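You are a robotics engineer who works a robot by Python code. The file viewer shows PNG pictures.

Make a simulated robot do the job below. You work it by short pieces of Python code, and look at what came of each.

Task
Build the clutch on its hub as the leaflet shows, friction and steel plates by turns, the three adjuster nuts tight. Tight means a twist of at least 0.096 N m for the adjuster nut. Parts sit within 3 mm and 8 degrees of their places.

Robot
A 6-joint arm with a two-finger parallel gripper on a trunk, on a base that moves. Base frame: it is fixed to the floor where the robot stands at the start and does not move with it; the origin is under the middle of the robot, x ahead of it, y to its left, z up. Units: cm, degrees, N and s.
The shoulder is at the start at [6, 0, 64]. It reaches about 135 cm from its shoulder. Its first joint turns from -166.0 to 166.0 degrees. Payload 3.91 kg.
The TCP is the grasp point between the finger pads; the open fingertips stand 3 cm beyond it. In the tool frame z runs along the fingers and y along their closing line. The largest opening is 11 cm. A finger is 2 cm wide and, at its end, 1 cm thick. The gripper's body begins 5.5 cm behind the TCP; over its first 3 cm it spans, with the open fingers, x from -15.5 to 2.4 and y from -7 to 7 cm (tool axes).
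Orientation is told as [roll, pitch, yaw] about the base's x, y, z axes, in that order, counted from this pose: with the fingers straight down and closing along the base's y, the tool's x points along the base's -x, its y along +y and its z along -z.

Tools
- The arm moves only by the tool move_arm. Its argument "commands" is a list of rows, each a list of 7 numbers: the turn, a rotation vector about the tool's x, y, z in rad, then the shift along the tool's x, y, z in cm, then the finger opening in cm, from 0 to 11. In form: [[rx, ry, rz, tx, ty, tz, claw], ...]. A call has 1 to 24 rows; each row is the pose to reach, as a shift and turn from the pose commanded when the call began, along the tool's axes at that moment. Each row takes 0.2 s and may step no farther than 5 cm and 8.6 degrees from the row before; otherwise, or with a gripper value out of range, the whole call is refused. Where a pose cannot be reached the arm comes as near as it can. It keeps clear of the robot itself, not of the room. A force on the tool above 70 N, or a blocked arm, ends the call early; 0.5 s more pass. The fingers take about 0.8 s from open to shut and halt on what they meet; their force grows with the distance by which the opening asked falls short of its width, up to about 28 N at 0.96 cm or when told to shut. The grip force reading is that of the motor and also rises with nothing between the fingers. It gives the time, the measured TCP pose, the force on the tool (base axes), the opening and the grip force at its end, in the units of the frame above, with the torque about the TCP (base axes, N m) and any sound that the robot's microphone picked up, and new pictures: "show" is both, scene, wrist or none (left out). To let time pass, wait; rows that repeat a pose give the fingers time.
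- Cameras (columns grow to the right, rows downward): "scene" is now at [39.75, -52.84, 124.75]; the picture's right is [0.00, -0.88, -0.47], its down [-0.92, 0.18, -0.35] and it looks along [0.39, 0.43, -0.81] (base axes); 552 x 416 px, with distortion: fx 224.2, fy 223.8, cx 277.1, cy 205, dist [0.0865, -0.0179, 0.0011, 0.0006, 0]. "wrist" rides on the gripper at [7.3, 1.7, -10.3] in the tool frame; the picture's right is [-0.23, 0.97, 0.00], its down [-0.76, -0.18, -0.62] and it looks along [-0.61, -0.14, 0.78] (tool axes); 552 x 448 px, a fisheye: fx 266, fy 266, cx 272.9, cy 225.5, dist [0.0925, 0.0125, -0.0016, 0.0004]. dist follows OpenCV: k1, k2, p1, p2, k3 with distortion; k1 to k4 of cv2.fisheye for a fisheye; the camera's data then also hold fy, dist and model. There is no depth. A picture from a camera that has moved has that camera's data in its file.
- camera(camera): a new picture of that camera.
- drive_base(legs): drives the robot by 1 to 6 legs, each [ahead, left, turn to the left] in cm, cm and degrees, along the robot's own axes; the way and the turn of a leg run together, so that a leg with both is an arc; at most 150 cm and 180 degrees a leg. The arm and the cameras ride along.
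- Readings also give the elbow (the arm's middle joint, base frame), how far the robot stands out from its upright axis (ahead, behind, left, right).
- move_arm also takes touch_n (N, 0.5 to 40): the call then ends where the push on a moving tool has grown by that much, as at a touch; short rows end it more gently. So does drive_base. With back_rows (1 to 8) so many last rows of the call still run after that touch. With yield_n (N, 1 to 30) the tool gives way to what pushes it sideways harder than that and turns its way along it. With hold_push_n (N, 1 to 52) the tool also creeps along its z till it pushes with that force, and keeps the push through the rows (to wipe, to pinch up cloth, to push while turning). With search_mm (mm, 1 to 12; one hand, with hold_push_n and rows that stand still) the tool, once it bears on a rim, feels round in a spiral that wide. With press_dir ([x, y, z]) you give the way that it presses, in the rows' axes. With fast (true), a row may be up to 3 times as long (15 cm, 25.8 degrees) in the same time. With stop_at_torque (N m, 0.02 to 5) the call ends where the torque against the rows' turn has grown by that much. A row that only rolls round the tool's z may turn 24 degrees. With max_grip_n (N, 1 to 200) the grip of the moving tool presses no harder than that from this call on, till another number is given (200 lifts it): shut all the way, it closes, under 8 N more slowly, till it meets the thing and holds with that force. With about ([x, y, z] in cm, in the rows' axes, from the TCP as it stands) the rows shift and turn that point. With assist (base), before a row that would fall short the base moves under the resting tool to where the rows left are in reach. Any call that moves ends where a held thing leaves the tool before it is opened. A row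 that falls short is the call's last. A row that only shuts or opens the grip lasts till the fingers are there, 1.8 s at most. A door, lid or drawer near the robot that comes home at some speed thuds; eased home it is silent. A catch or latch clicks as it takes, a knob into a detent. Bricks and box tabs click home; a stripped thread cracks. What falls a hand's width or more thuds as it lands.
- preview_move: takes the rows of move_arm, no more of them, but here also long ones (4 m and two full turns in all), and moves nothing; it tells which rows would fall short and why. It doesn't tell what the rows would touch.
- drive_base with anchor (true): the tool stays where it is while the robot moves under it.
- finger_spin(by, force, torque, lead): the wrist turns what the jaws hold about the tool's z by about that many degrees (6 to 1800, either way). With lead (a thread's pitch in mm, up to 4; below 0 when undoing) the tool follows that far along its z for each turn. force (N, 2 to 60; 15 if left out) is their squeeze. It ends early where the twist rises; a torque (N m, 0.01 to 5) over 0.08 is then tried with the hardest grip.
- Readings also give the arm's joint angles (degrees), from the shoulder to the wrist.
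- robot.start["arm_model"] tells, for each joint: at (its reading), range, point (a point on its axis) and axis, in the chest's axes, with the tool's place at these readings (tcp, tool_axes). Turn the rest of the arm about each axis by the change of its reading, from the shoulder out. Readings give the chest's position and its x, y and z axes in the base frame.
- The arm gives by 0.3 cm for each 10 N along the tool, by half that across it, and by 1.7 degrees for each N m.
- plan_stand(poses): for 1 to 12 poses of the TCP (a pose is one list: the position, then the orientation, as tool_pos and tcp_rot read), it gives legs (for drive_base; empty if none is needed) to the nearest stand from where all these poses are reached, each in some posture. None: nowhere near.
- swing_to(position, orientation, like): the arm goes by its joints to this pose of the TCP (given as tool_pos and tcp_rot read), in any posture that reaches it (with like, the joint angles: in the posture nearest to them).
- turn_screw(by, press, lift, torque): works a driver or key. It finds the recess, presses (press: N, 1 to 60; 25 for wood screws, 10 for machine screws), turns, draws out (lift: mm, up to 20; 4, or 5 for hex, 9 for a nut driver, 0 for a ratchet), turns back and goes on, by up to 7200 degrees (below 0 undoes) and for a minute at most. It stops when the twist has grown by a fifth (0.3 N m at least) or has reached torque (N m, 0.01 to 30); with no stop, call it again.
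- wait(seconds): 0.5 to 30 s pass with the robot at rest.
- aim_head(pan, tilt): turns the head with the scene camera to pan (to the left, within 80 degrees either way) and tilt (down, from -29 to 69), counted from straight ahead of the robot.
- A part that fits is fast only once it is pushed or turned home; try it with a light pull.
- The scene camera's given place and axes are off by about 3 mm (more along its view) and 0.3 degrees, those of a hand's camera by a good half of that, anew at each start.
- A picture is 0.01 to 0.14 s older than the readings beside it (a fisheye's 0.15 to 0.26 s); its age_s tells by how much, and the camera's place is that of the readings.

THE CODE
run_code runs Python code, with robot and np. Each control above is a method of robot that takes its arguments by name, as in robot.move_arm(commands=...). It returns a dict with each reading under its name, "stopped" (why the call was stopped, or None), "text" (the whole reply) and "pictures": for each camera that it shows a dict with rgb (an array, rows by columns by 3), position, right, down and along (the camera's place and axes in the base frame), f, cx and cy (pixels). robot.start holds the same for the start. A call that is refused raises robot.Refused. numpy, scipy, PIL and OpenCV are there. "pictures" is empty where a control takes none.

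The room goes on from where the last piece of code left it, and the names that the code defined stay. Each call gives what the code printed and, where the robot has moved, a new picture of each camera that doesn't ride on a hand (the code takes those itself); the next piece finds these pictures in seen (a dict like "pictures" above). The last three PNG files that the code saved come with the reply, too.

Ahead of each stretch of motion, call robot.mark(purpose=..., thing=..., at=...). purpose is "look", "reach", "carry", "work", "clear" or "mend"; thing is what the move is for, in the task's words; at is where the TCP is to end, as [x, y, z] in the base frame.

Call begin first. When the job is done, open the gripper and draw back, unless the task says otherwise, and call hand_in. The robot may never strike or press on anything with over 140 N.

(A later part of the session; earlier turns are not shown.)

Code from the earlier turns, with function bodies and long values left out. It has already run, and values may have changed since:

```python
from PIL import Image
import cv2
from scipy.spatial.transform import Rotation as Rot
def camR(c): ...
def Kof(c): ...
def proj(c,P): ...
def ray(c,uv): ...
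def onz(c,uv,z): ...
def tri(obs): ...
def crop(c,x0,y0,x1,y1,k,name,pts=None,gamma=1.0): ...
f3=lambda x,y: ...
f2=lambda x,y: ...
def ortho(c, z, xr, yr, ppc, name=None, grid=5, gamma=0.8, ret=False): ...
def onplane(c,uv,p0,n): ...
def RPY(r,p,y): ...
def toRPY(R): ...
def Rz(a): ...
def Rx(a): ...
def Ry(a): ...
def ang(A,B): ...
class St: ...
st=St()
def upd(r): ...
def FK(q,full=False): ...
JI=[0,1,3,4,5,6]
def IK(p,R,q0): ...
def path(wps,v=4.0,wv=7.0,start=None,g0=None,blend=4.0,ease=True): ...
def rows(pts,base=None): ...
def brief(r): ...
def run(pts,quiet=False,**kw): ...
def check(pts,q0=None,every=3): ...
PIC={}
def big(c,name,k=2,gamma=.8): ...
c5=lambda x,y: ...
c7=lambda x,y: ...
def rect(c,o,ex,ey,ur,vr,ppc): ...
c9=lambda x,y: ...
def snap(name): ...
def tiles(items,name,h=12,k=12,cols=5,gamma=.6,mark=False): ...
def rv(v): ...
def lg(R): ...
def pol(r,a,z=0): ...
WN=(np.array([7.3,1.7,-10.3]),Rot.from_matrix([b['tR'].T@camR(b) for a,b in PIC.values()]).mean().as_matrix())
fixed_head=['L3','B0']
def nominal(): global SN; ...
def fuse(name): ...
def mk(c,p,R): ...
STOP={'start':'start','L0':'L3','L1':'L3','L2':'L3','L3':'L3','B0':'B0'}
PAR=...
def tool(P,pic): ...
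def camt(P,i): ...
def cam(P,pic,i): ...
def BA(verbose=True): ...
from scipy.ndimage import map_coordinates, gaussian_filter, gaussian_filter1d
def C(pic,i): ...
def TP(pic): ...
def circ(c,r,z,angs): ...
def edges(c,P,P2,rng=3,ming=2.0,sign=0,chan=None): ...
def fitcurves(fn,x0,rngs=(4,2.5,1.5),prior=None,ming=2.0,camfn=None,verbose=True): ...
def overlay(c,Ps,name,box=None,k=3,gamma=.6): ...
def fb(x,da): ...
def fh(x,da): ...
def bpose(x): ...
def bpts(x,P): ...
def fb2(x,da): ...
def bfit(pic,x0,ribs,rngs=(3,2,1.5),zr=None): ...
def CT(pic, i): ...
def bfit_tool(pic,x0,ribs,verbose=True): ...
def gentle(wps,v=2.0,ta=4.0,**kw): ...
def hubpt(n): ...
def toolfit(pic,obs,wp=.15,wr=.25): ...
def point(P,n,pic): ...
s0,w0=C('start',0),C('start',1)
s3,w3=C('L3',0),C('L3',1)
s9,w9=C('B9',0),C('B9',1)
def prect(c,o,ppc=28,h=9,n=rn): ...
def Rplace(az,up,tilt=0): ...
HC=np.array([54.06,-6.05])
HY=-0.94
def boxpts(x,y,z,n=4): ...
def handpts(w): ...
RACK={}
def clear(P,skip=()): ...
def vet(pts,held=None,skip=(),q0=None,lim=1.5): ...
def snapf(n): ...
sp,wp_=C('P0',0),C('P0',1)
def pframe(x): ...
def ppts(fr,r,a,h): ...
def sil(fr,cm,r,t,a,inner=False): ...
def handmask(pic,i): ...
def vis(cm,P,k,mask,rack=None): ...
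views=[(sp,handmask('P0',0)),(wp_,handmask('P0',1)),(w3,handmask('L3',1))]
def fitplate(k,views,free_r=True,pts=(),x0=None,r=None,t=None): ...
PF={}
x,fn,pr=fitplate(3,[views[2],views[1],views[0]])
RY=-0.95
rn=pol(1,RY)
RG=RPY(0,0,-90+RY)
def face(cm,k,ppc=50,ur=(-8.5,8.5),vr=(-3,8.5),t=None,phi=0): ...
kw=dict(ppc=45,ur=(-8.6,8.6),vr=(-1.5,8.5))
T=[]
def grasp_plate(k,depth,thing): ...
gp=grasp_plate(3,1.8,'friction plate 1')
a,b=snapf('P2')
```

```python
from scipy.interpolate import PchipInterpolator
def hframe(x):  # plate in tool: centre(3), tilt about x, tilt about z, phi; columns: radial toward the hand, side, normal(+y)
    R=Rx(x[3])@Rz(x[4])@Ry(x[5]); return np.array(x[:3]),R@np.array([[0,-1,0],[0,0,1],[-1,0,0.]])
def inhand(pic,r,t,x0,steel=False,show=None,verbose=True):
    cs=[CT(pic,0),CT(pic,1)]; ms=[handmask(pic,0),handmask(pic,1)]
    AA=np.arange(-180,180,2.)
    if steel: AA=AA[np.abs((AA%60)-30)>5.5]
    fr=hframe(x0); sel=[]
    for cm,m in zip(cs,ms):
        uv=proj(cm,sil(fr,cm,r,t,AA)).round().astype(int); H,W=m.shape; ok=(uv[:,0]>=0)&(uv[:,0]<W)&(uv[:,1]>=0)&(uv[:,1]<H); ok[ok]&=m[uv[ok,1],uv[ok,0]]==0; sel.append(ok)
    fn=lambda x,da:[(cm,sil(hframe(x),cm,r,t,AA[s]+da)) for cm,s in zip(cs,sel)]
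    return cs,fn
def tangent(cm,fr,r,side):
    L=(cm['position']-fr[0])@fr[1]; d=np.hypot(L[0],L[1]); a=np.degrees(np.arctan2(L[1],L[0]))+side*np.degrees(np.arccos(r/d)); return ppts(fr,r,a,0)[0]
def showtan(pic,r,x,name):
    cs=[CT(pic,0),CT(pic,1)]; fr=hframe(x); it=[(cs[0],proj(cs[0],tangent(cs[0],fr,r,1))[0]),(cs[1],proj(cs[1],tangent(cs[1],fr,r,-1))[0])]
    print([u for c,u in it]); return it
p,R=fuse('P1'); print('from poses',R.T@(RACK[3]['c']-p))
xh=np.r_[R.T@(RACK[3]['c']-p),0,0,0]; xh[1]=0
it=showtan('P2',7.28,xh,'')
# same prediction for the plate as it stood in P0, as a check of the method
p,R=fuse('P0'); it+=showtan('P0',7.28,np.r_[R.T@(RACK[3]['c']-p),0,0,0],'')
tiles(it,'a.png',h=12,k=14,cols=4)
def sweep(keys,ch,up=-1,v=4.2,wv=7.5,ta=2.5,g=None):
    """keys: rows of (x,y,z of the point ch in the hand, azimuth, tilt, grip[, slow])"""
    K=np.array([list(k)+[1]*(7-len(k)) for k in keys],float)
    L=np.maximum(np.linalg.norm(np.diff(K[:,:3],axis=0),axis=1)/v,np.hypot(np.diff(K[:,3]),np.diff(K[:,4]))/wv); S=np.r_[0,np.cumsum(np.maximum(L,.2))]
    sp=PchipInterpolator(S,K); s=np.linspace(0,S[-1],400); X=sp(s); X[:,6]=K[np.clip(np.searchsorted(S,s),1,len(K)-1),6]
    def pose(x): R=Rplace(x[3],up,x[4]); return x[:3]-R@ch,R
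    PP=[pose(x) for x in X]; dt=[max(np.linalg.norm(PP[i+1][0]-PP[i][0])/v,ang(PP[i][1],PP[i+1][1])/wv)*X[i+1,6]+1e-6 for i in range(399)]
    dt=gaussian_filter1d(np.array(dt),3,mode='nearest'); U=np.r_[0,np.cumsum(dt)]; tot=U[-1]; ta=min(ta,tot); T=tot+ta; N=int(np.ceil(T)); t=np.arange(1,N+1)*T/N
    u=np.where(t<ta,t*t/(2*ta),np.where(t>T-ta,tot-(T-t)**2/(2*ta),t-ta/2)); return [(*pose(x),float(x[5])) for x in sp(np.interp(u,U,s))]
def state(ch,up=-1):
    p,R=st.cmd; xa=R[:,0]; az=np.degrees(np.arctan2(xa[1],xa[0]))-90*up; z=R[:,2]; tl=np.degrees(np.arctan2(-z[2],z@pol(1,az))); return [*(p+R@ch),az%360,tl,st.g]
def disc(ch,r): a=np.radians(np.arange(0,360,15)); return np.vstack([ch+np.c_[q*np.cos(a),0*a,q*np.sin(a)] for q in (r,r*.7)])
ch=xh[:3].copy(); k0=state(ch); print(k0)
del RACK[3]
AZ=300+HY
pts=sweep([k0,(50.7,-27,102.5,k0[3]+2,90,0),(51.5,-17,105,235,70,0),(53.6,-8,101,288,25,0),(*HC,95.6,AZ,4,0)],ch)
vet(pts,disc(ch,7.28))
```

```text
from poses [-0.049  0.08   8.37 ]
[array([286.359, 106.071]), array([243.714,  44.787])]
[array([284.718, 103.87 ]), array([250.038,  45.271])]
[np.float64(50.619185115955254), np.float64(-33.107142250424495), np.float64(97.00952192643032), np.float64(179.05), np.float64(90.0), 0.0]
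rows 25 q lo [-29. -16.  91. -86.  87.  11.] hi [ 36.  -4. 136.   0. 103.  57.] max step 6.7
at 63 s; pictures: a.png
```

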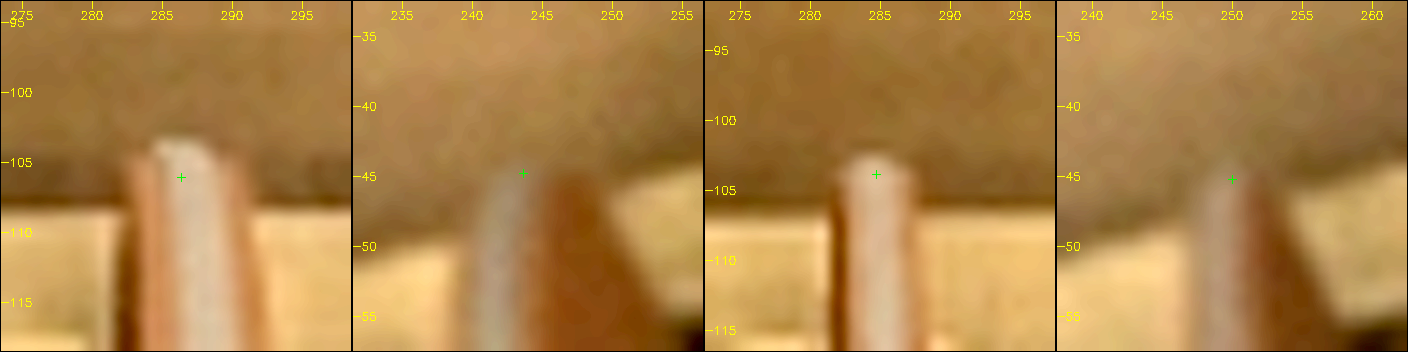

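```python
ch=np.array([-.08,0,8.37])
pts=sweep([state(ch),(50.7,-27,102.5,181,90,0),(51.5,-17,105,235,70,0),(53.6,-8,101,288,25,0),(*HC,95.4,AZ,3,0)],ch,v=4.5,wv=8.1,ta=2.3); print(len(pts))
robot.mark(purpose='carry',thing='friction plate 1',at=pts[-1][0].tolist())
r=run(pts); r=robot.wait(seconds=.5); upd(r)
a,b=snapf('P3'); big(a,'a.png',3,.7); big(b,'b.png',2,.7)
```

```text
24
t 68.7 pos [50.05, 1.35, 95.53] rot [-86.8, 0.2, 29.0] F [-0.1, -0.6, -1.1] T [0.1, 0.02, 0.01] w 0.28 ff 28.1 q [-29.5, -13.7, 0.0, 136.5, -87.1, 88.6, 32.8] stop None
   > joints allow a turn about the tool's z of: [140.0, -200.0]
   cmd-meas [-0.12  -0.133  0.308] [-0.078 -0.272  0.06 ]
at 69 s; pictures: scene, a.png, b.png
```

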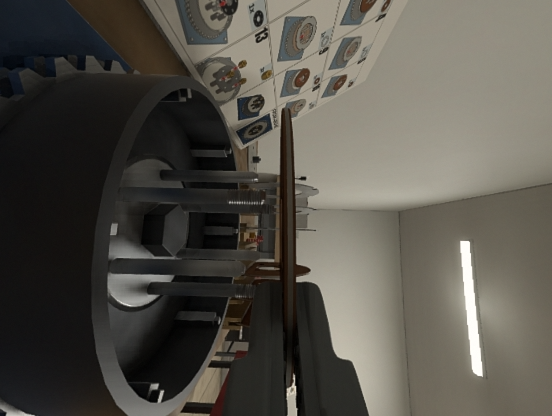

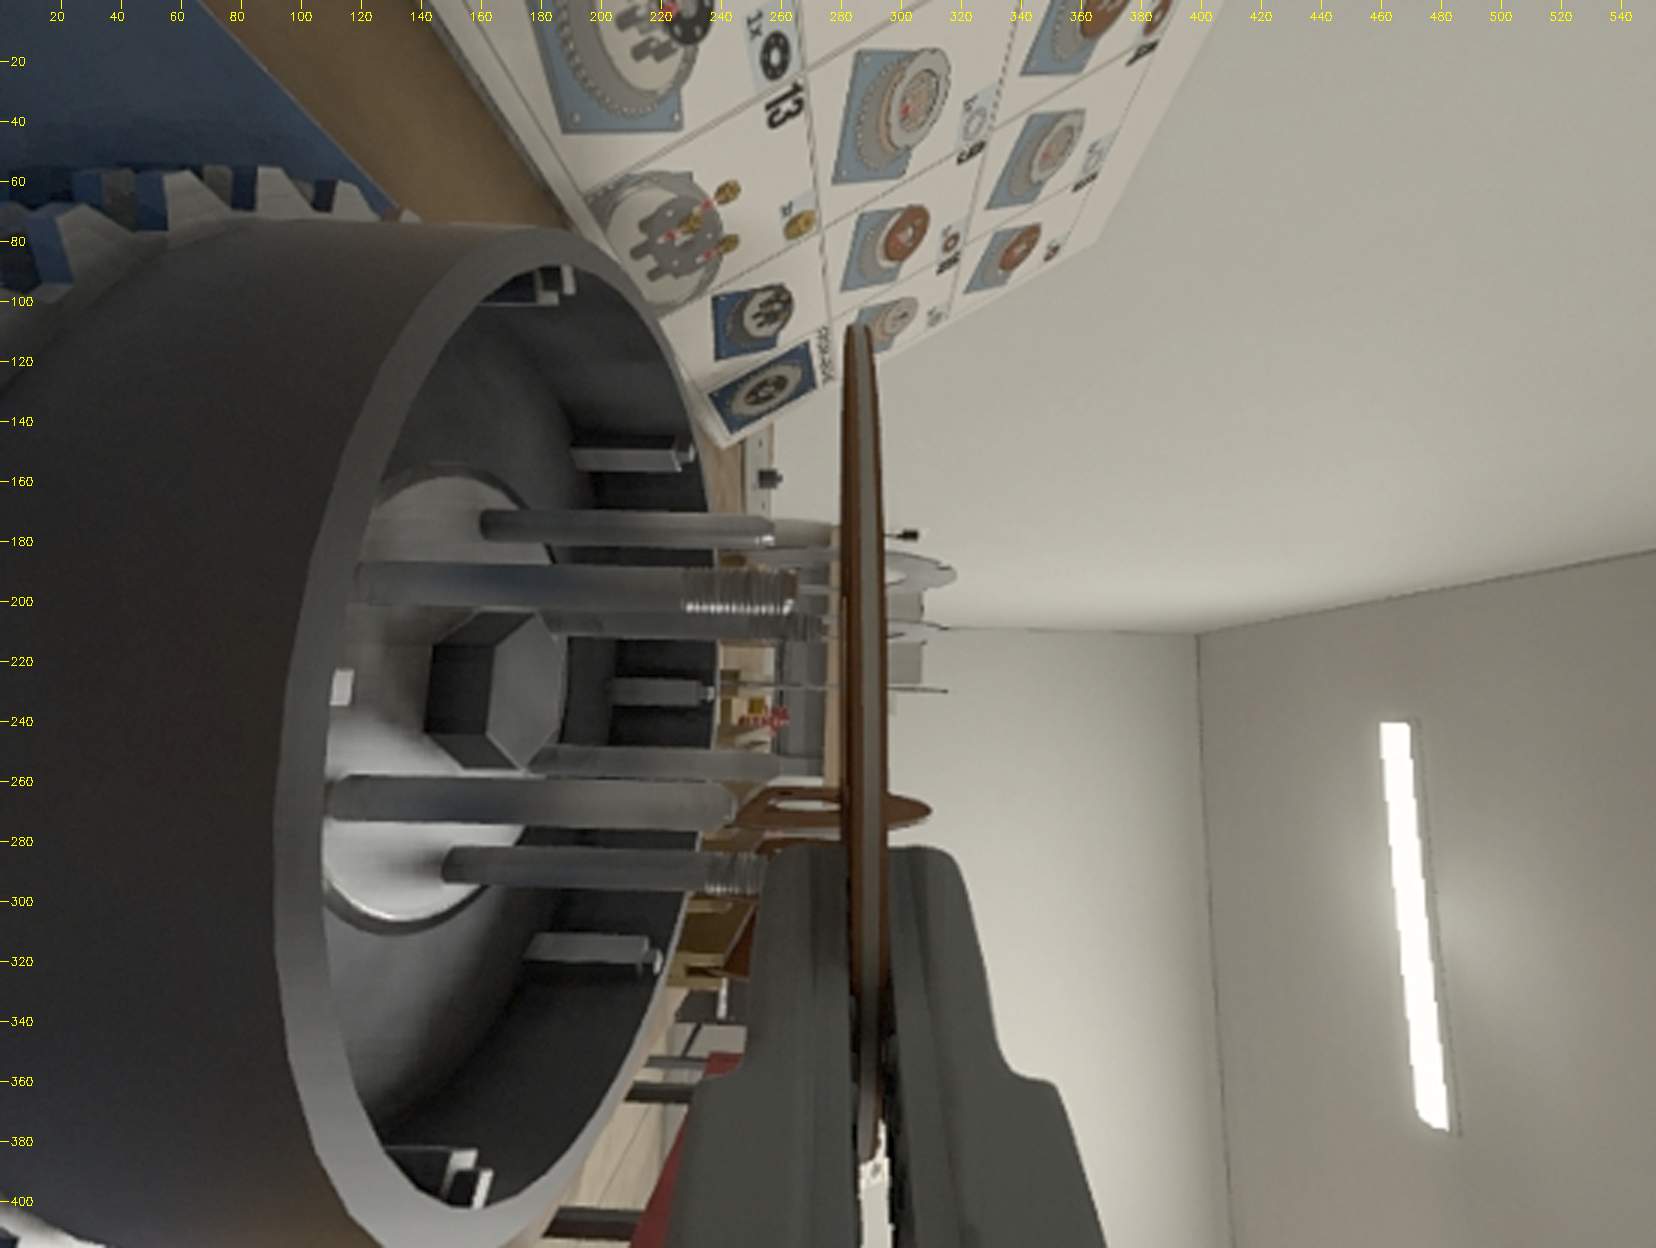

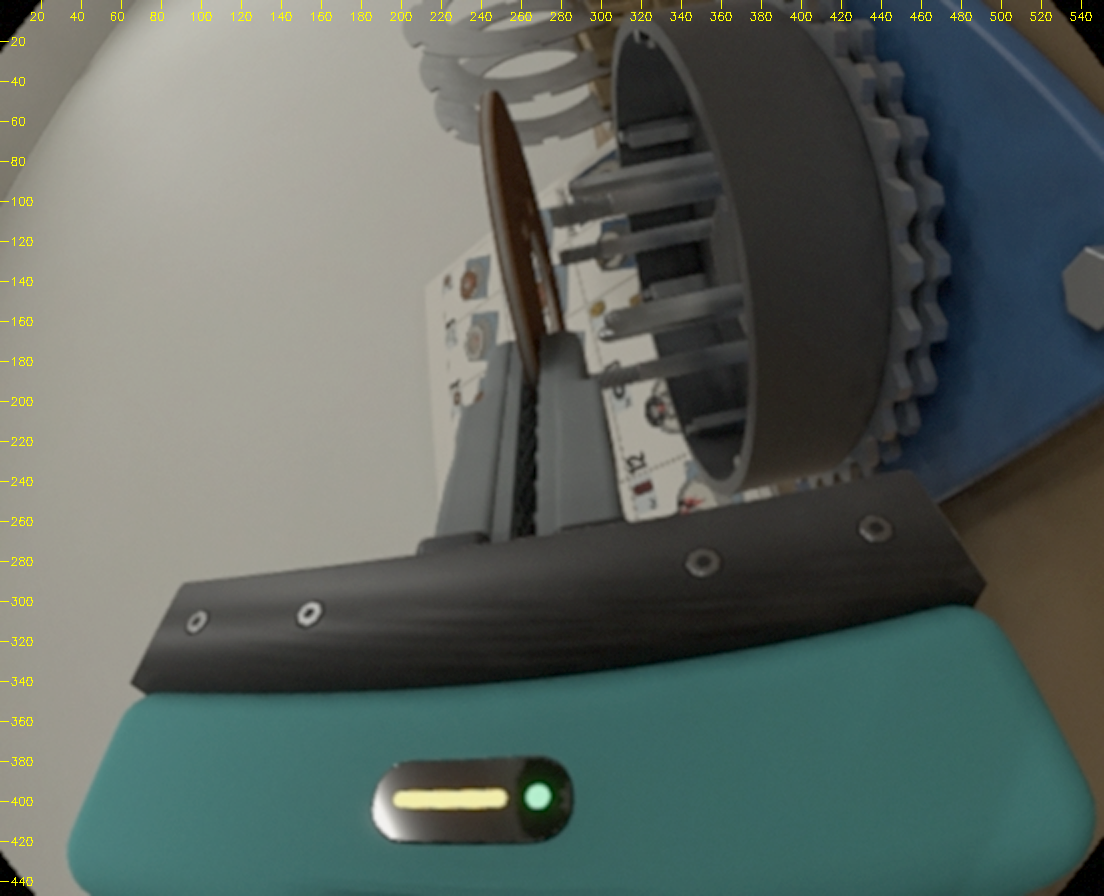

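```python
BC=np.array([54.09,-6.10]); BY=-1.08
def poly36(r,z,a):  # the basket's wall is a 36-gon with corners at the ribs
    d=np.radians((a-BY)%10-5); rr=r*np.cos(np.radians(5))/np.cos(d); ar=np.radians(a); return np.c_[BC[0]+rr*np.cos(ar),BC[1]+rr*np.sin(ar),np.full(len(a),z)]
def inview(cm,P,mask):
    uv=proj(cm,P).round().astype(int); H,W=mask.shape; ok=(uv[:,0]>=0)&(uv[:,0]<W)&(uv[:,1]>=0)&(uv[:,1]<H)&((P-cm['position'])@cm['along']>1); ok[ok]&=mask[uv[ok,1],uv[ok,0]]==0; return ok
RIM=dict(ro=8.62,ri=8.12,z=90.39,rs=.31)
def hubfit(pic,show=None,free=False,zmin=90.8,extra=(),verbose=True):
    p0,R_=fuse(pic); ct=[CT(pic,0),CT(pic,1)]; ms=[handmask(pic,0),handmask(pic,1)]
    def cams(x): p=p0+x[:3]; R=rv(x[3:6])@R_; return [mk(c,p+R@c['position'],R@camR(c)) for c in ct]
    AA=np.arange(0,360,2.5)+BY+1.25; zs=np.arange(zmin,92.6,.25)
    def curves(x,da,cs):
        o=[]; ro,ri,rs=(x[6:9] if free else (RIM['ro'],RIM['ri'],RIM['rs']))
        for cm in cs:
            L=[poly36(ro,RIM['z'],AA+da),poly36(ri,RIM['z'],AA+da)]
            for a in range(0,360,60):
                s=HC+pol(3.61,HY+a)[:2]; d=s-cm['position'][:2]; n=np.array([-d[1],d[0]])/np.linalg.norm(d)
                for sg in(1,-1): L.append(np.c_[np.tile(s+sg*rs*n,(len(zs),1)),zs+da*.1])
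            o.append(L)
        return o
    x0=np.r_[np.zeros(6),[RIM['ro'],RIM['ri'],RIM['rs']] if free else []]; cs0=cams(x0); c0=curves(x0,0,cs0)
    sel=[[inview(cm,P,m) for P in L] for cm,m,L in zip(cs0,ms,c0)]
    def fn(x,da):
        cs=cams(x); return [(cm,P[s]) for cm,L,SS in zip(cs,curves(x,da,cs0),sel) for P,s in zip(L,SS) if s.sum()>1]
    def pr(x):
        o=list(x[:3]/.3)+list(x[3:6]/.2); cs=cams(x)
        for i,n,uv in extra: o+=list(proj(cs[i],hubpt(n) if isinstance(n,str) else n)[0]-uv)
        return np.array(o)
    x=fitcurves(fn,x0,(5,3,2,1.5),prior=pr,ming=2,verbose=verbose); cs=cams(x)
    if show:
        F=fn(x,0)
        for i,(nme,box,k) in enumerate(show): overlay(cs[i],[a[1] for a in F if a[0]['model']==cs[i]['model']],nme,box,k,.7)
    if verbose: print('hubfit shift',x)
    return p0+x[:3],rv(x[3:6])@R_
SHOW=[('a.png',(70,60,330,416),4),('b.png',(220,0,400,260),5)]
p3,R3=hubfit('P3',SHOW,free=True); print(p3,toRPY(R3),'centre',p3+R3@ch)
tiles(showtan('P3',7.37,np.r_[ch,0,0,0],'')+showtan('P2',7.37,np.r_[ch,0,0,0],''),'c.png',h=12,k=14,cols=4)
```

```text
n/mad [(88, 135, 0.28), (127, 144, 0.14), (8, 8, 0.11), (8, 8, 0.42), (8, 8, 0.13), (8, 8, 0.62), (8, 8, 0.11), (8, 8, 0.36), (8, 8, 0.75), (8, 8, 0.4), (6, 8, 0.68), (8, 8, 0.49), (8, 8, 0.05), (4, 8, 0.34), (103, 130, 0.23), (118, 144, 0.27), (8, 8, 0.46), (3, 8, 1.09), (8, 8, 0.44), (8, 8, 0.2), (7, 8, 0.2), (8, 8, 0.25), (8, 8, 0.89), (8, 8, 0.44), (8, 8, 0.39), (7, 8, 0.27), (6, 8, 0.57), (7, 8, 0.3)]
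hubfit shift [-0.023 -0.038 -0.022 -0.022 -0.087  0.124  8.575  8.067  0.375]
[49.983  1.251 95.625] [-86.826   0.077  29.166] centre [54.125 -6.007 95.161]
[array([286.462, 103.336]), array([243.428,  43.872])]
[array([286.462, 103.336]), array([243.428,  43.872])]
at 69 s; pictures: a.png, b.png, c.png
```

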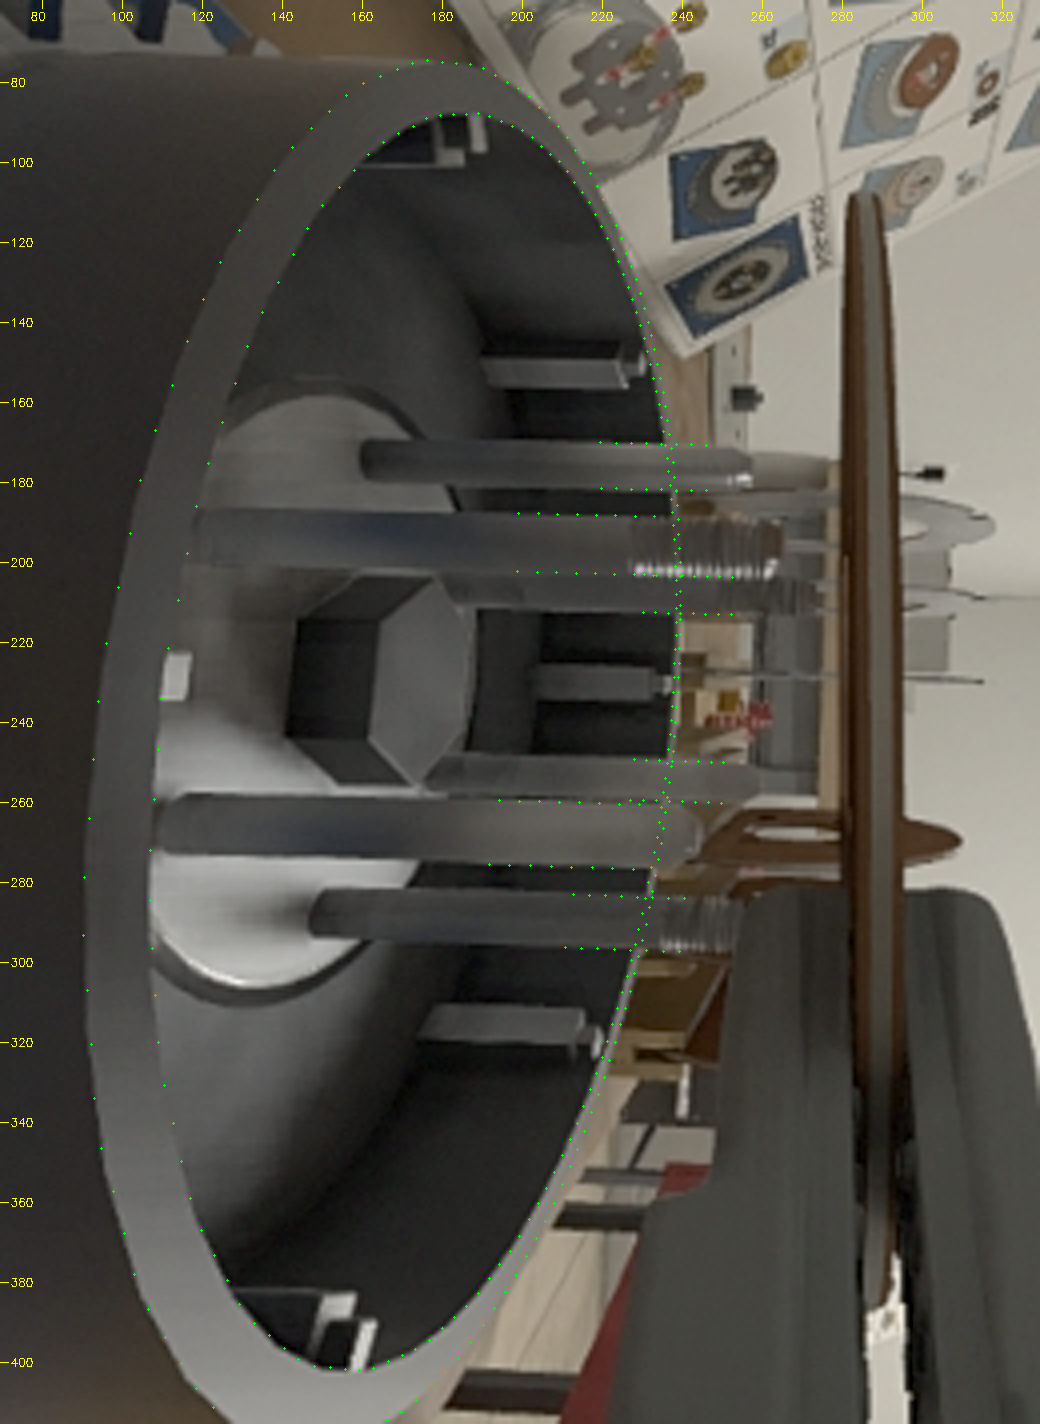

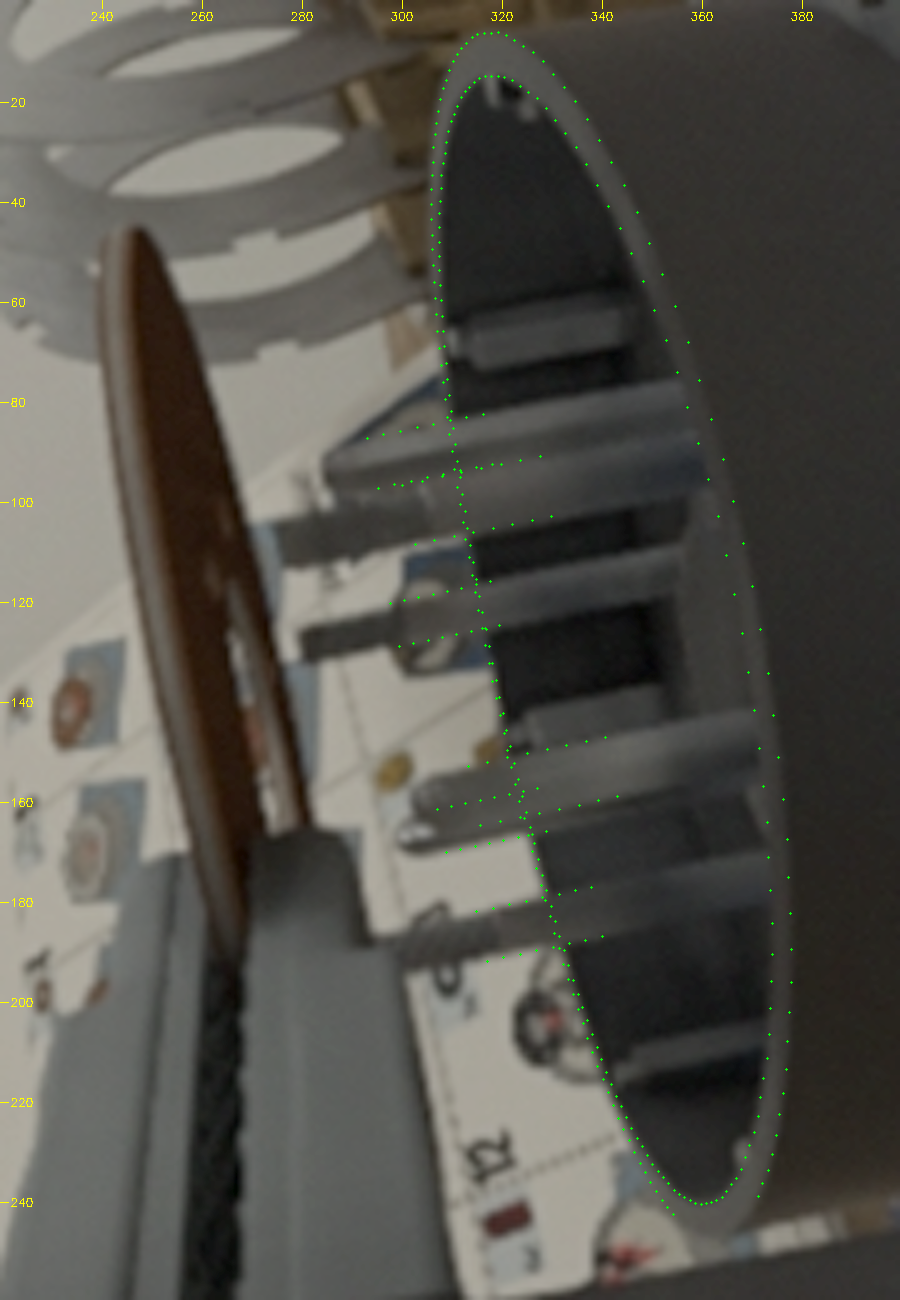

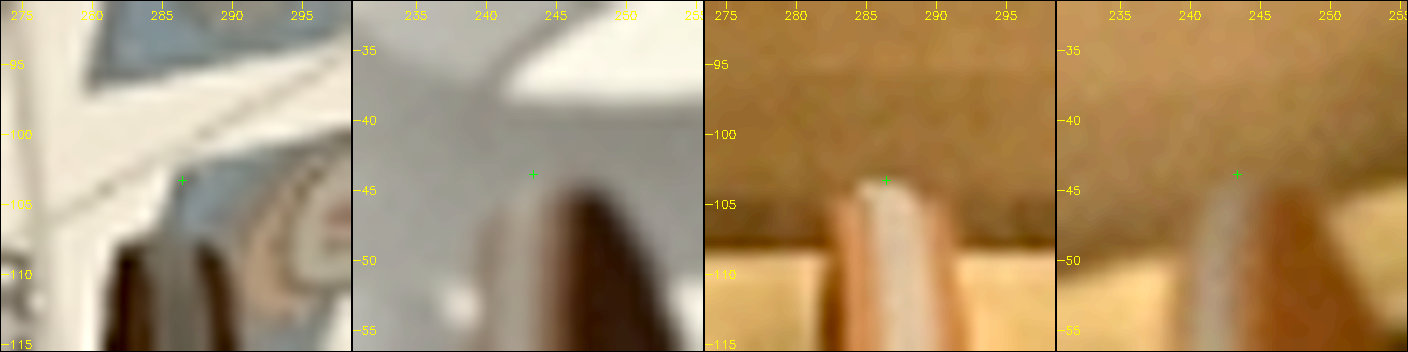

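```python
print(st.r['head pan, tilt'])
for k in fixed_head:
    a,b=PIC[k]; R=Rot.from_matrix([a['tR'],camR(b)@WN[1].T]).mean(weights=[1,2]).as_matrix()
    print(k,lg(SN[1].T@R.T@camR(a)),R.T@(a['position']-(a['tp']+b['position']-R@WN[0])/2),'w',a['w'])
crop(PIC['P3'][0],240,265,340,315,10,'a.png'); crop(PIC['P2'][0],240,265,340,315,10,'b.png')
```

```text
[0.0, 23.1]
L3 [0.016 0.01  0.075] [-7.293 -0.101 -3.73 ] w 11.01
B0 [ 0.038 -0.062  0.102] [-7.317 -0.117 -3.716] w 3.61
B1 [-0.001  0.004 -0.017] [-7.318 -0.027 -3.748] w 0.56
B2 [ 0.089 -0.046 -0.016] [-7.307 -0.053 -3.763] w 0.95
B3 [0.046 0.031 0.05 ] [-7.286 -0.033 -3.735] w 5.64
B4 [ 0.041 -0.042  0.1  ] [-7.25  -0.033 -3.761] w 7.33
B5 [ 0.05  -0.046  0.103] [-7.249 -0.034 -3.773] w 7.33
B6 [ 0.043 -0.019  0.053] [-7.32  -0.014 -3.724] w 7.33
B7 [ 0.006  0.012 -0.006] [-7.259 -0.023 -3.659] w 7.33
B8 [ 0.055 -0.011 -0.026] [-7.335  0.074 -3.631] w 7.33
B9 [ 0.074 -0.035 -0.022] [-7.266 -0.051 -3.727] w 6.61
P0 [ 0.058 -0.038  0.01 ] [-7.21   0.023 -3.753] w 2.0
P1 [ 0.004 -0.041  0.075] [-7.22   0.083 -3.719] w 0.32
P2 [0.081 0.032 0.086] [-7.205 -0.024 -3.657] w 0.28
P3 [ 0.088 -0.023  0.068] [-7.247 -0.063 -3.727] w 0.28
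at 69 s; pictures: a.png, b.png
```

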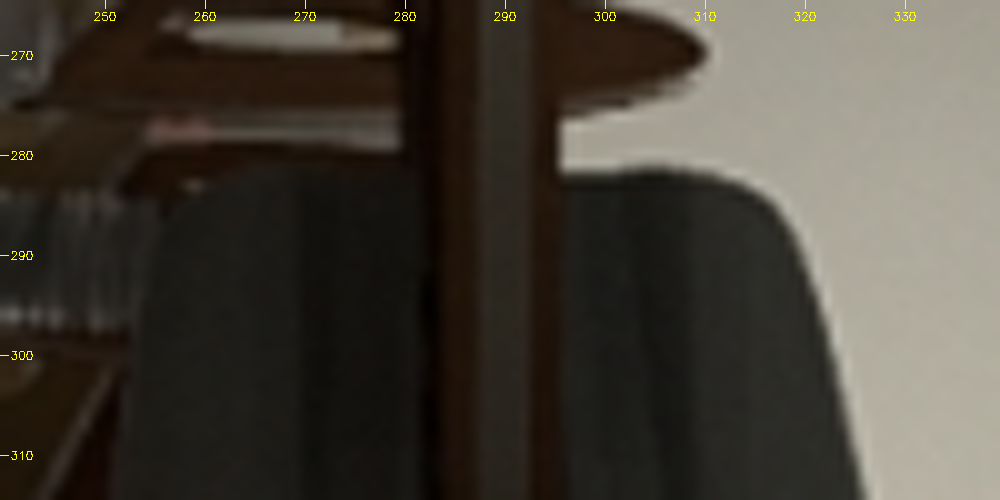

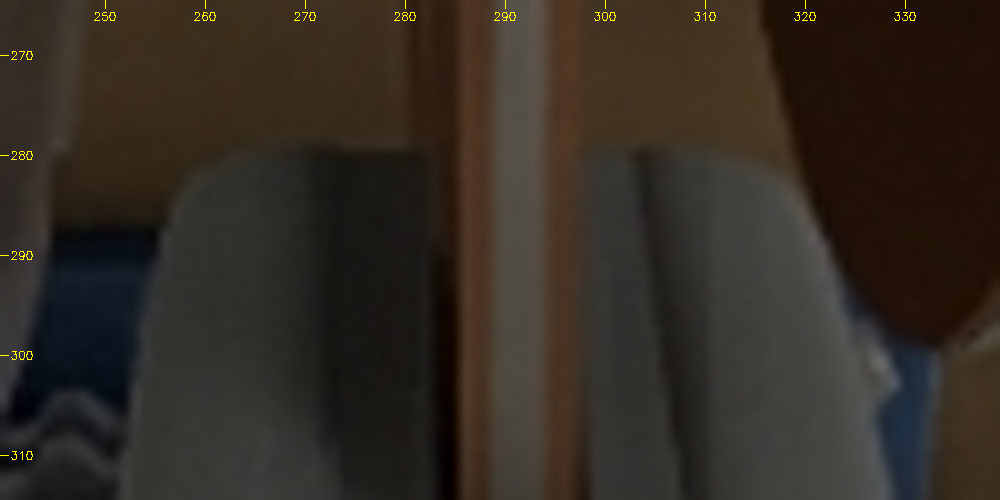

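```python
PIV=np.array([-8.6,0,-13.0])
def CT0(pic,i):
    t,Q=camt(PAR,i); return mk(PIC[pic][i],t,Q)
def played(c,d):
    R=rv([d[1],d[0],0]); return mk(c,PIV+R@(c['position']-PIV),R@camR(c))
def fingerfit(pic,i=0,verbose=False):
    c=CT0(pic,i); h=c['w']/2+.08; hx=PAR['fing'][0]*(-1 if i==0 else 1)
    def fn(x,da):
        cm=played(c,x) if i==0 else mk(c,c['position']+[x[0],x[1],0],camR(c)); o=[]
        for s in(1,-1):
            y=np.linspace(.12,.55,7)+da*.1; o.append((cm,np.c_[np.full(7,hx),s*(h+y),np.full(7,3.0)]))
            z=np.linspace(.7,2.3,12)+da*.1; o.append((cm,np.c_[np.full(12,hx),np.full(12,s*(h+x[2])),z]))
        return o
    return fitcurves(fn,[0,0,.9],(4,2.5,1.5),prior=lambda x:np.array([x[0]/.5,x[1]/.5,(x[2]-.9)/.05]),ming=1,verbose=verbose)
for k in fixed_head:
    a=PIC[k][0]; print(k,'w',a['w'],'head',fingerfit(k),'wrist',fingerfit(k,1),'rpy',toRPY(a['tR']).round(),'q',a.get('q',np.zeros(7))[JI].round())
```

```text
L3 w 11.01 head [ 0.025 -0.143  0.963] wrist [-0.013 -0.04   0.912] rpy [ -0. -20.  -0.] q [0. 0. 0. 0. 0. 0.]
B0 w 3.61 head [-0.018 -0.009  0.998] wrist [-0.024 -0.054  0.978] rpy [-0.  0. 30.] q [-19.  14.  84.  -0.  82. -11.]
B1 w 0.56 head [0.019 0.047 1.   ] wrist [-0.02  -0.088  1.03 ] rpy [ 0. -0. 30.] q [-19.  14.  92.  -0.  74. -12.]
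B2 w 0.95 head [-0.009  0.039  1.021] wrist [-0.03  -0.084  1.041] rpy [ 1.  0. 30.] q [-19.  12.  87.   1.  80. -11.]
B3 w 5.64 head [ 0.062 -0.105  0.982] wrist [-0.015  0.199  0.887] rpy [-0.  0.  0.] q [-15.  14.  87.  -0.  79.  14.]
B4 w 7.33 head [ 0.041 -0.11   0.959] wrist [-0.029 -0.032  0.938] rpy [-0.  0.  0.] q [-15.  14.  91.  -0.  74.  14.]
B5 w 7.33 head [ 0.044 -0.107  0.962] wrist [-0.032 -0.035  0.936] rpy [-0.  0.  0.] q [-15.  14.  91.  -0.  74.  14.]
B6 w 7.33 head [ 0.031 -0.101  0.963] wrist [-0.024 -0.031  0.941] rpy [-0.  0.  0.] q [-15.  10.  95.  -0.  75.  14.]
B7 w 7.33 head [ 0.03  -0.13   0.969] wrist [-0.009 -0.025  0.956] rpy [ 0.  0. -1.] q [  7. -11. 110.   0.  80.  -6.]
B8 w 7.33 head [ 0.051 -0.142  0.966] wrist [ 0.006 -0.017  0.969] rpy [ 0.  1. -1.] q [  7.  -9. 117.   0.  73.  -6.]
B9 w 6.61 head [ 0.046 -0.111  0.967] wrist [-0.028 -0.046  0.944] rpy [-0.  0. -1.] q [  7. -11. 109.   0.  82.  -6.]
P0 w 2.0 head [ 0.299 -0.065  1.021] wrist [-0.014 -0.05   1.001] rpy [  0.   0. -91.] q [37. -4. 96.  0. 88. 55.]
P1 w 0.32 head [ 0.281 -0.017  0.898] wrist [-0.008 -0.09   1.071] rpy [  0.   0. -91.] q [ 36.  -4. 102.   0.  83.  55.]
P2 w 0.28 head [ 0.272 -0.006  1.049] wrist [ 0.02  -0.035  1.038] rpy [  0.   0. -91.] q [36. -4. 96.  0. 88. 55.]
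P3 w 0.28 head [ 0.025 -0.168  0.935] wrist [-0.008 -0.048  1.01 ] rpy [-87.   0.  29.] q [-30. -14. 136. -87.  89.  33.]
at 69 s; pictures: none, as the robot has not moved
```

```python
PLAY={}
def play(pic):
    if pic not in PLAY: PLAY[pic]=fingerfit(pic)[:2]-np.array([.03,-.09])
    return PLAY[pic]
for k in fixed_head: play(k)
def CT(pic,i):
    c=CT0(pic,i); return played(c,play(pic)) if i==0 else c
_cam=cam
def cam(P,pic,i):
    if i==0 and pic in fixed_head:
        p,R=tool(P,pic); t,Q=camt(P,0); c=played(mk(PIC[pic][0],t,Q),PLAY[pic]); return mk(c,p+R@c['position'],R@camR(c))
    return _cam(P,pic,i)
def C(pic,i,pose=None):
    if pose is None and pic in STOP and 'T_'+STOP[pic] in PAR: return cam(PAR,pic,i)
    p,R=pose or fuse(pic); c=CT(pic,i); return mk(c,p+R@c['position'],R@camR(c))
BA(False)
for k in ('hub','hb','bask','ds','dw','fing'): print(k,PAR[k])
PLAY.clear(); [play(k) for k in fixed_head]; print({k:v.round(2).tolist() for k,v in PLAY.items()})
RACK[3]=dict(c=np.array([40.075+3.515*3,-32.89-.056*3,92.1]),r=7.28)
sp,wp_=C('P0',0),C('P0',1); views=[(sp,handmask('P0',0)),(wp_,handmask('P0',1))]
for k in (1,2,4,5,6):
    x,fn,pr=fitplate(k,views); PF[k]=(x,fn); print(k,x)
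del RACK[3]
RIM.update(rs=.375)
p3,R3=hubfit('P3',free=True); print(p3,toRPY(R3),'centre',p3+R3@ch)
tiles(showtan('P3',7.3,np.r_[ch,0,0,0],'')+showtan('P2',7.3,np.r_[ch,0,0,0],''),'c.png',h=12,k=14,cols=4)
```

```text
hub [54.058 -6.046 -0.945  3.614 94.169 93.265  9.048 85.475]
hb [54.078 -6.101 -1.091  7.908 90.24 ]
bask [79.649 16.245  0.332  7.89  88.701]
ds [-0.432  0.101 -0.299 -0.334 -0.121 -0.161]
dw [ 0.196 -0.044  0.135 -0.101  0.01  -0.081]
fing [0.95  0.082 3.001]
{'L3': [-0.04, -0.03], 'B0': [-0.07, 0.1], 'B1': [-0.04, 0.15], 'B2': [-0.07, 0.15], 'B3': [0.0, 0.0], 'B4': [-0.02, 0.0], 'B5': [-0.01, 0.0], 'B6': [-0.02, 0.01], 'B7': [-0.03, -0.02], 'B8': [-0.01, -0.03], 'B9': [-0.01, -0.0], 'P0': [0.24, -0.16], 'P1': [0.22, -0.17], 'P2': [0.22, -0.03], 'P3': [-0.03, -0.06]}
n/mad [(66, 70, 0.2), (46, 52, 0.3)]
1 [ 43.723 -32.908  92.361  -0.819   0.16    0.029   7.209]
n/mad [(52, 56, 0.26), (36, 40, 0.17)]
2 [ 47.259 -32.951  92.631  -0.628   0.379   0.005   7.212]
n/mad [(43, 44, 0.11), (38, 42, 0.2)]
4 [ 54.151 -33.04   93.026  -0.824  -0.22   -0.004   7.95 ]
n/mad [(52, 52, 0.21), (55, 59, 0.28)]
5 [ 57.627 -33.12   92.993  -0.84   -0.042   3.938   7.976]
n/mad [(12, 41, 0.48), (18, 53, 0.13)]
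6 [ 60.925 -33.328  93.327  -1.116  -0.678   0.244   8.101]
n/mad [(88, 135, 0.23), (128, 144, 0.24), (8, 8, 0.13), (8, 8, 0.4), (8, 8, 0.12), (8, 8, 0.54), (8, 8, 0.11), (8, 8, 0.44), (8, 8, 0.71), (8, 8, 0.4), (6, 8, 0.61), (8, 8, 0.49), (8, 8, 0.08), (4, 8, 0.37), (107, 131, 0.21), (119, 144, 0.36), (8, 8, 0.58), (3, 8, 1.13), (7, 8, 0.68), (8, 8, 0.22), (6, 8, 0.08), (8, 8, 0.19), (8, 8, 0.76), (8, 8, 0.44), (8, 8, 0.32), (7, 8, 0.17), (6, 8, 0.48), (8, 8, 0.31)]
hubfit shift [-0.023 -0.04  -0.007 -0.021 -0.124  0.077  8.577  8.068  0.376]
[49.983  1.249 95.641] [-86.843   0.045  29.118] centre [54.12  -6.013 95.18 ]
[array([286.887, 105.029]), array([243.709,  44.989])]
[array([286.731, 102.937]), array([243.709,  44.989])]
at 69 s; pictures: c.png
```

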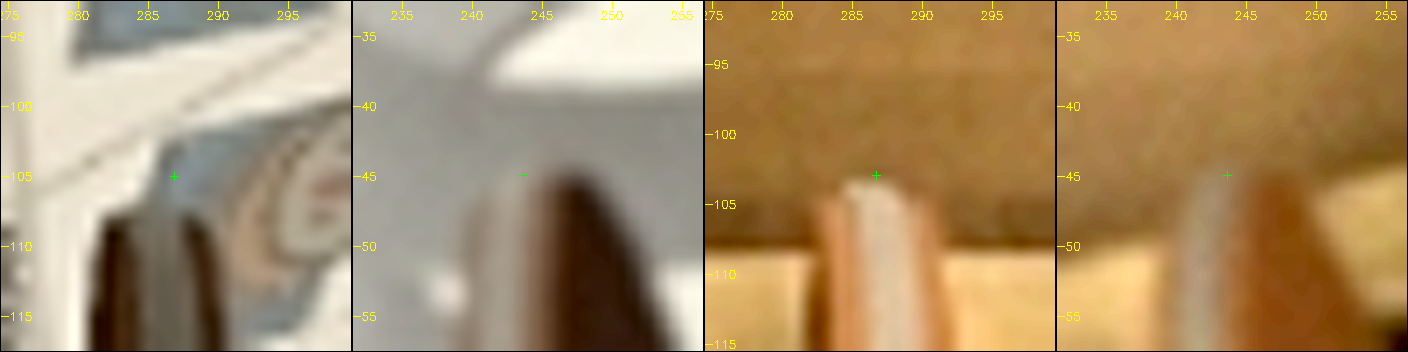

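```python
def played(c,d): return mk(c,c['position']+np.array([d[0],d[1],0]),camR(c))
def fingerfit(pic,i=0,verbose=False):
    c=CT0(pic,i); h=c['w']/2+.08; hx=PAR['fing'][0]*(-1 if i==0 else 1)
    def fn(x,da):
        cm=played(c,x); o=[]
        for s in(1,-1):
            y=np.linspace(.15,.55,7)+da*.1; o.append((cm,np.c_[np.full(7,hx),s*(h+y),np.full(7,3.0)]))
            z=np.linspace(.7,2.3,12)+da*.1; o.append((cm,np.c_[np.full(12,hx),np.full(12,s*(h+x[2])),z]))
        return o
    return fitcurves(fn,[0,0,.99],(4,2.5,1.5),prior=lambda x:np.array([x[0]/.3,x[1]/.3,(x[2]-.99)/.02]),ming=1,verbose=verbose)
raw={k:fingerfit(k) for k in fixed_head}; print({k:v.round(3).tolist() for k,v in raw.items()})
ref=np.mean([raw[k][:2] for k in ('L3','B0','B9','B3')],0); print(ref)
def play(pic):
    if pic not in PLAY: PLAY[pic]=fingerfit(pic)[:2]-ref
    return PLAY[pic]
PLAY.clear(); [play(k) for k in fixed_head]
BA(False)
for k in ('hub','hb','bask','ds','dw','fing'): print(k,PAR[k])
RACK[3]=dict(c=np.array([40.075+3.515*3,-32.89-.056*3,92.1]),r=7.28)
sp,wp_=C('P0',0),C('P0',1); views=[(sp,handmask('P0',0)),(wp_,handmask('P0',1))]
for k in (1,2,4,5,6):
    x,fn,pr=fitplate(k,views); PF[k]=(x,fn); print(k,x)
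del RACK[3]
p3,R3=hubfit('P3',free=True); print(p3,toRPY(R3),'centre',p3+R3@ch)
tiles(showtan('P3',7.25,np.r_[ch,0,0,0],'')+showtan('P2',7.25,np.r_[ch,0,0,0],''),'c.png',h=12,k=14,cols=4)
```

```text
{'L3': [-0.017, 0.038, 0.985], 'B0': [-0.017, -0.002, 1.0], 'B1': [-0.003, -0.017, 1.0], 'B2': [-0.014, -0.014, 1.022], 'B3': [0.011, 0.022, 0.983], 'B4': [0.002, 0.025, 0.962], 'B5': [0.004, 0.024, 0.964], 'B6': [0.001, 0.023, 0.967], 'B7': [0.0, 0.03, 0.972], 'B8': [-0.002, 0.032, 0.976], 'B9': [0.008, 0.024, 0.967], 'P0': [0.11, 0.01, 1.007], 'P1': [0.103, -0.003, 1.02], 'P2': [0.098, -0.006, 1.041], 'P3': [-0.002, -0.06, 1.033]}
[-0.004  0.021]
hub [54.059 -6.042 -0.94   3.613 94.164 93.261  9.049 85.463]
hb [54.079 -6.097 -1.086  7.904 90.235]
bask [79.648 16.244  0.361  7.887 88.697]
ds [-0.437  0.105 -0.295 -0.319 -0.104 -0.177]
dw [ 0.19  -0.037  0.139 -0.078  0.019 -0.066]
fing [0.949 0.082 3.002]
n/mad [(68, 70, 0.23), (47, 52, 0.18)]
1 [ 43.654 -32.909  92.321  -1.      0.274  -0.004   7.207]
n/mad [(54, 56, 0.12), (38, 40, 0.15)]
2 [ 47.127 -32.945  92.233  -0.929   0.362   0.01    7.218]
n/mad [(43, 44, 0.12), (38, 42, 0.13)]
4 [ 54.135 -33.028  92.766  -1.009   0.033   0.069   7.962]
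n/mad [(50, 52, 0.15), (56, 59, 0.29)]
5 [ 57.621 -33.094  92.866  -1.023  -0.118   0.489   7.959]
n/mad [(39, 41, 0.19), (49, 53, 0.2)]
6 [ 61.104 -33.162  92.882  -1.06   -0.063   0.482   7.948]
n/mad [(99, 135, 0.44), (126, 144, 0.38), (8, 8, 0.14), (8, 8, 0.41), (8, 8, 0.17), (8, 8, 0.63), (8, 8, 0.15), (8, 8, 0.24), (8, 8, 0.53), (8, 8, 0.22), (8, 8, 0.57), (8, 8, 0.95), (8, 8, 0.08), (4, 8, 0.34), (102, 131, 0.75), (122, 144, 0.38), (8, 8, 0.1), (3, 8, 0.83), (8, 8, 0.27), (8, 8, 0.44), (8, 8, 0.59), (8, 8, 0.67), (7, 8, 1.15), (8, 8, 0.5), (8, 8, 0.5), (7, 8, 0.66), (7, 8, 0.77), (7, 8, 0.77)]
hubfit shift [-0.008  0.006 -0.06  -0.18   0.096  0.129  8.577  8.073  0.376]
[49.998  1.295 95.587] [-86.875   0.314  29.17 ] centre [54.139 -5.965 95.13 ]
[array([284.865, 105.805]), array([243.955,  45.771])]
[array([286.019, 103.545]), array([243.955,  45.771])]
at 69 s; pictures: c.png
```

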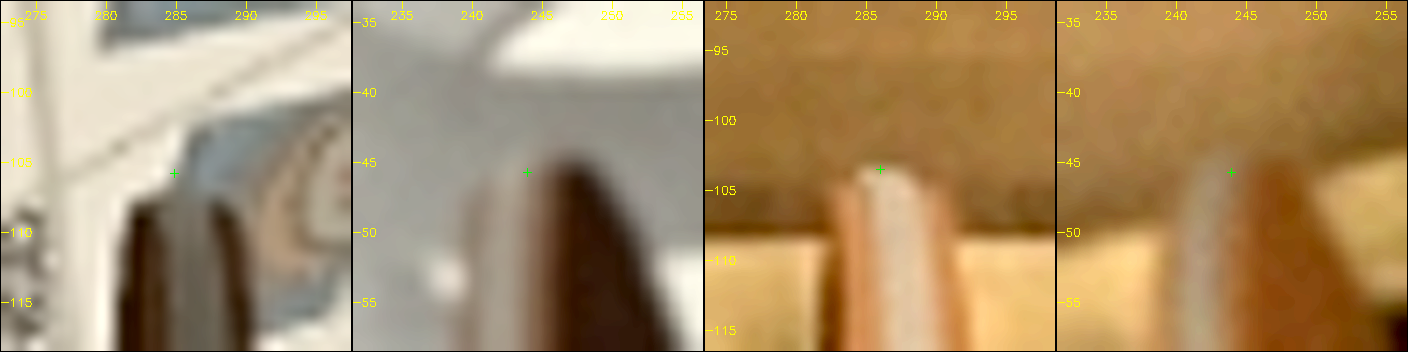

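```python
def played(c,d): return mk(c,c['position']+np.array([d[0],0,0]),camR(c))
RIM.update(ro=8.577,ri=8.07)
ch=np.array([0,0,8.37]); p3,R3=hubfit('P3',verbose=False); cen=p3+R3@ch; print(cen,toRPY(R3))
def azof(R,up=-1): return (np.degrees(np.arctan2(R[1,0],R[0,0]))-90*up)%360
print('az',azof(R3),'want',AZ)
k0=state(ch); off=np.array(k0[:3])-cen
def lowerpts(ch,a,b,n):
    out=[]
    for u in np.arange(1,n+1)/n:
        x=np.array(a)*(1-u)+np.array(b)*u; R=Rplace(x[3],-1,x[4]); out.append((x[:3]-R@ch,R,float(x[5])))
    return out
tg=np.r_[HC,92.0]+off; k1=[tg[0],tg[1],k0[2]-.5,k0[3],3,0]; k2=[*tg,k0[3],4,0]
pts=lowerpts(ch,k0,k1,1)+lowerpts(ch,k1,k2,7)
robot.mark(purpose='carry',thing='friction plate 1',at=pts[-1][0].tolist())
r=run(pts,touch_n=3.5)
a,b=snapf('P4'); big(b,'b.png',2,.7)
```

```text
[54.063 -6.041 95.166] [-86.831   0.079  29.192]
az 299.19193926145766 want 299.06
t 71.1 pos [49.95, 1.27, 93.74] rot [-86.5, 0.2, 29.1] F [-0.2, 0.4, -1.3] T [0.1, 0.07, -0.03] w 0.28 ff 28.0 q [-29.3, -12.7, 0.0, 137.9, -87.0, 88.2, 35.0] stop stopped in row 7: the force on the tool changed by as much as was asked; the commanded pose now lies on the row's line, as far along as the tool got
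   > joints allow a turn about the tool's z of: [130.0, -200.0]
   > stopped in row 7: the force on the tool changed by as much as was asked; the commanded pose now lies on the row's line, as far along as the tool got
at 71 s; pictures: scene, b.png
```

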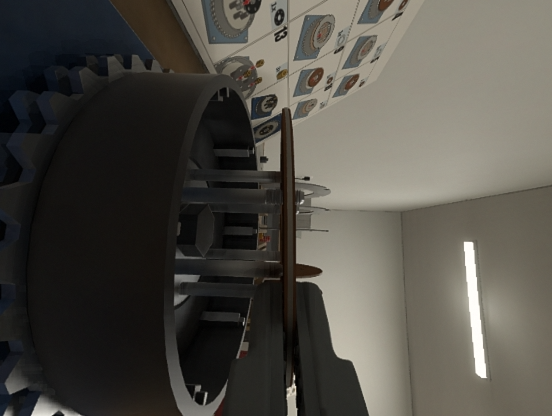

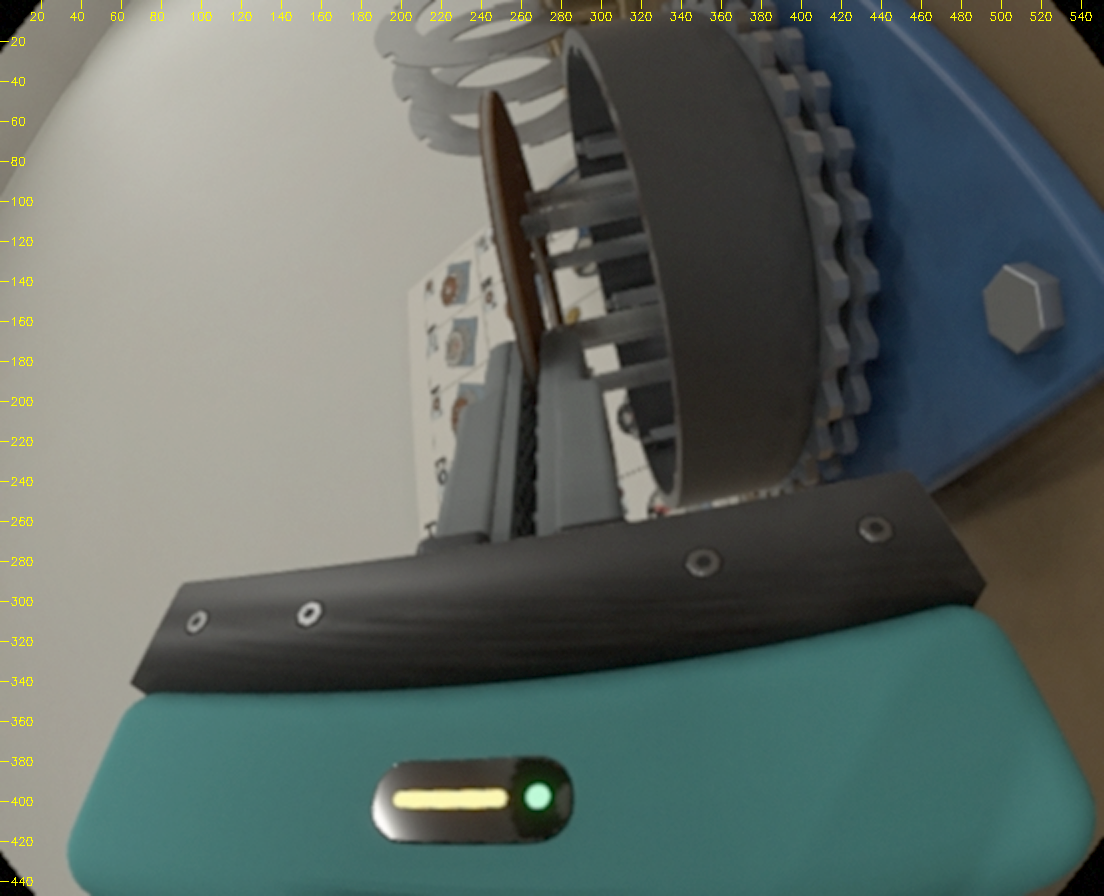

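```python
p4,R4=hubfit('P4',zmin=90.6); cen=p4+R4@ch; print(cen,toRPY(R4),azof(R4))
crop(PIC['P4'][0],235,150,335,310,8,'a.png',gamma=.55); crop(PIC['P4'][1],230,70,330,210,8,'b.png',gamma=.55)
c=C('P3',0,(p3,R3)); crop(c,215,160,300,305,9,'c.png',pts=proj(c,np.vstack([np.r_[HC,z]+pol(3.61,HY+a) for a in range(0,360,60) for z in (92.5,93,93.5,94)])),gamma=.6)
```

```text
n/mad [(78, 108, 0.38), (104, 119, 0.42), (8, 8, 0.22), (7, 8, 0.26), (8, 8, 0.4), (6, 8, 0.88), (8, 8, 0.33), (5, 5, 0.45), (3, 3, 0.76), (3, 3, 0.28), (8, 8, 0.59), (8, 8, 0.68), (7, 8, 1.09), (8, 8, 0.38), (109, 128, 0.2), (119, 144, 0.64), (5, 5, 0.37), (0, 5, None), (4, 4, 0.59), (4, 4, 0.45), (2, 6, 0.12), (6, 6, 0.2), (8, 8, 0.42), (5, 8, 1.24), (6, 8, 0.53), (7, 8, 0.65), (7, 8, 0.19), (8, 8, 0.56)]
hubfit shift [-0.005 -0.144 -0.034  0.06  -0.129  0.281]
[54.04  -6.158 93.208] [-86.501   0.073  29.335] 299.3353726756671
at 71 s; pictures: a.png, b.png, c.png
```

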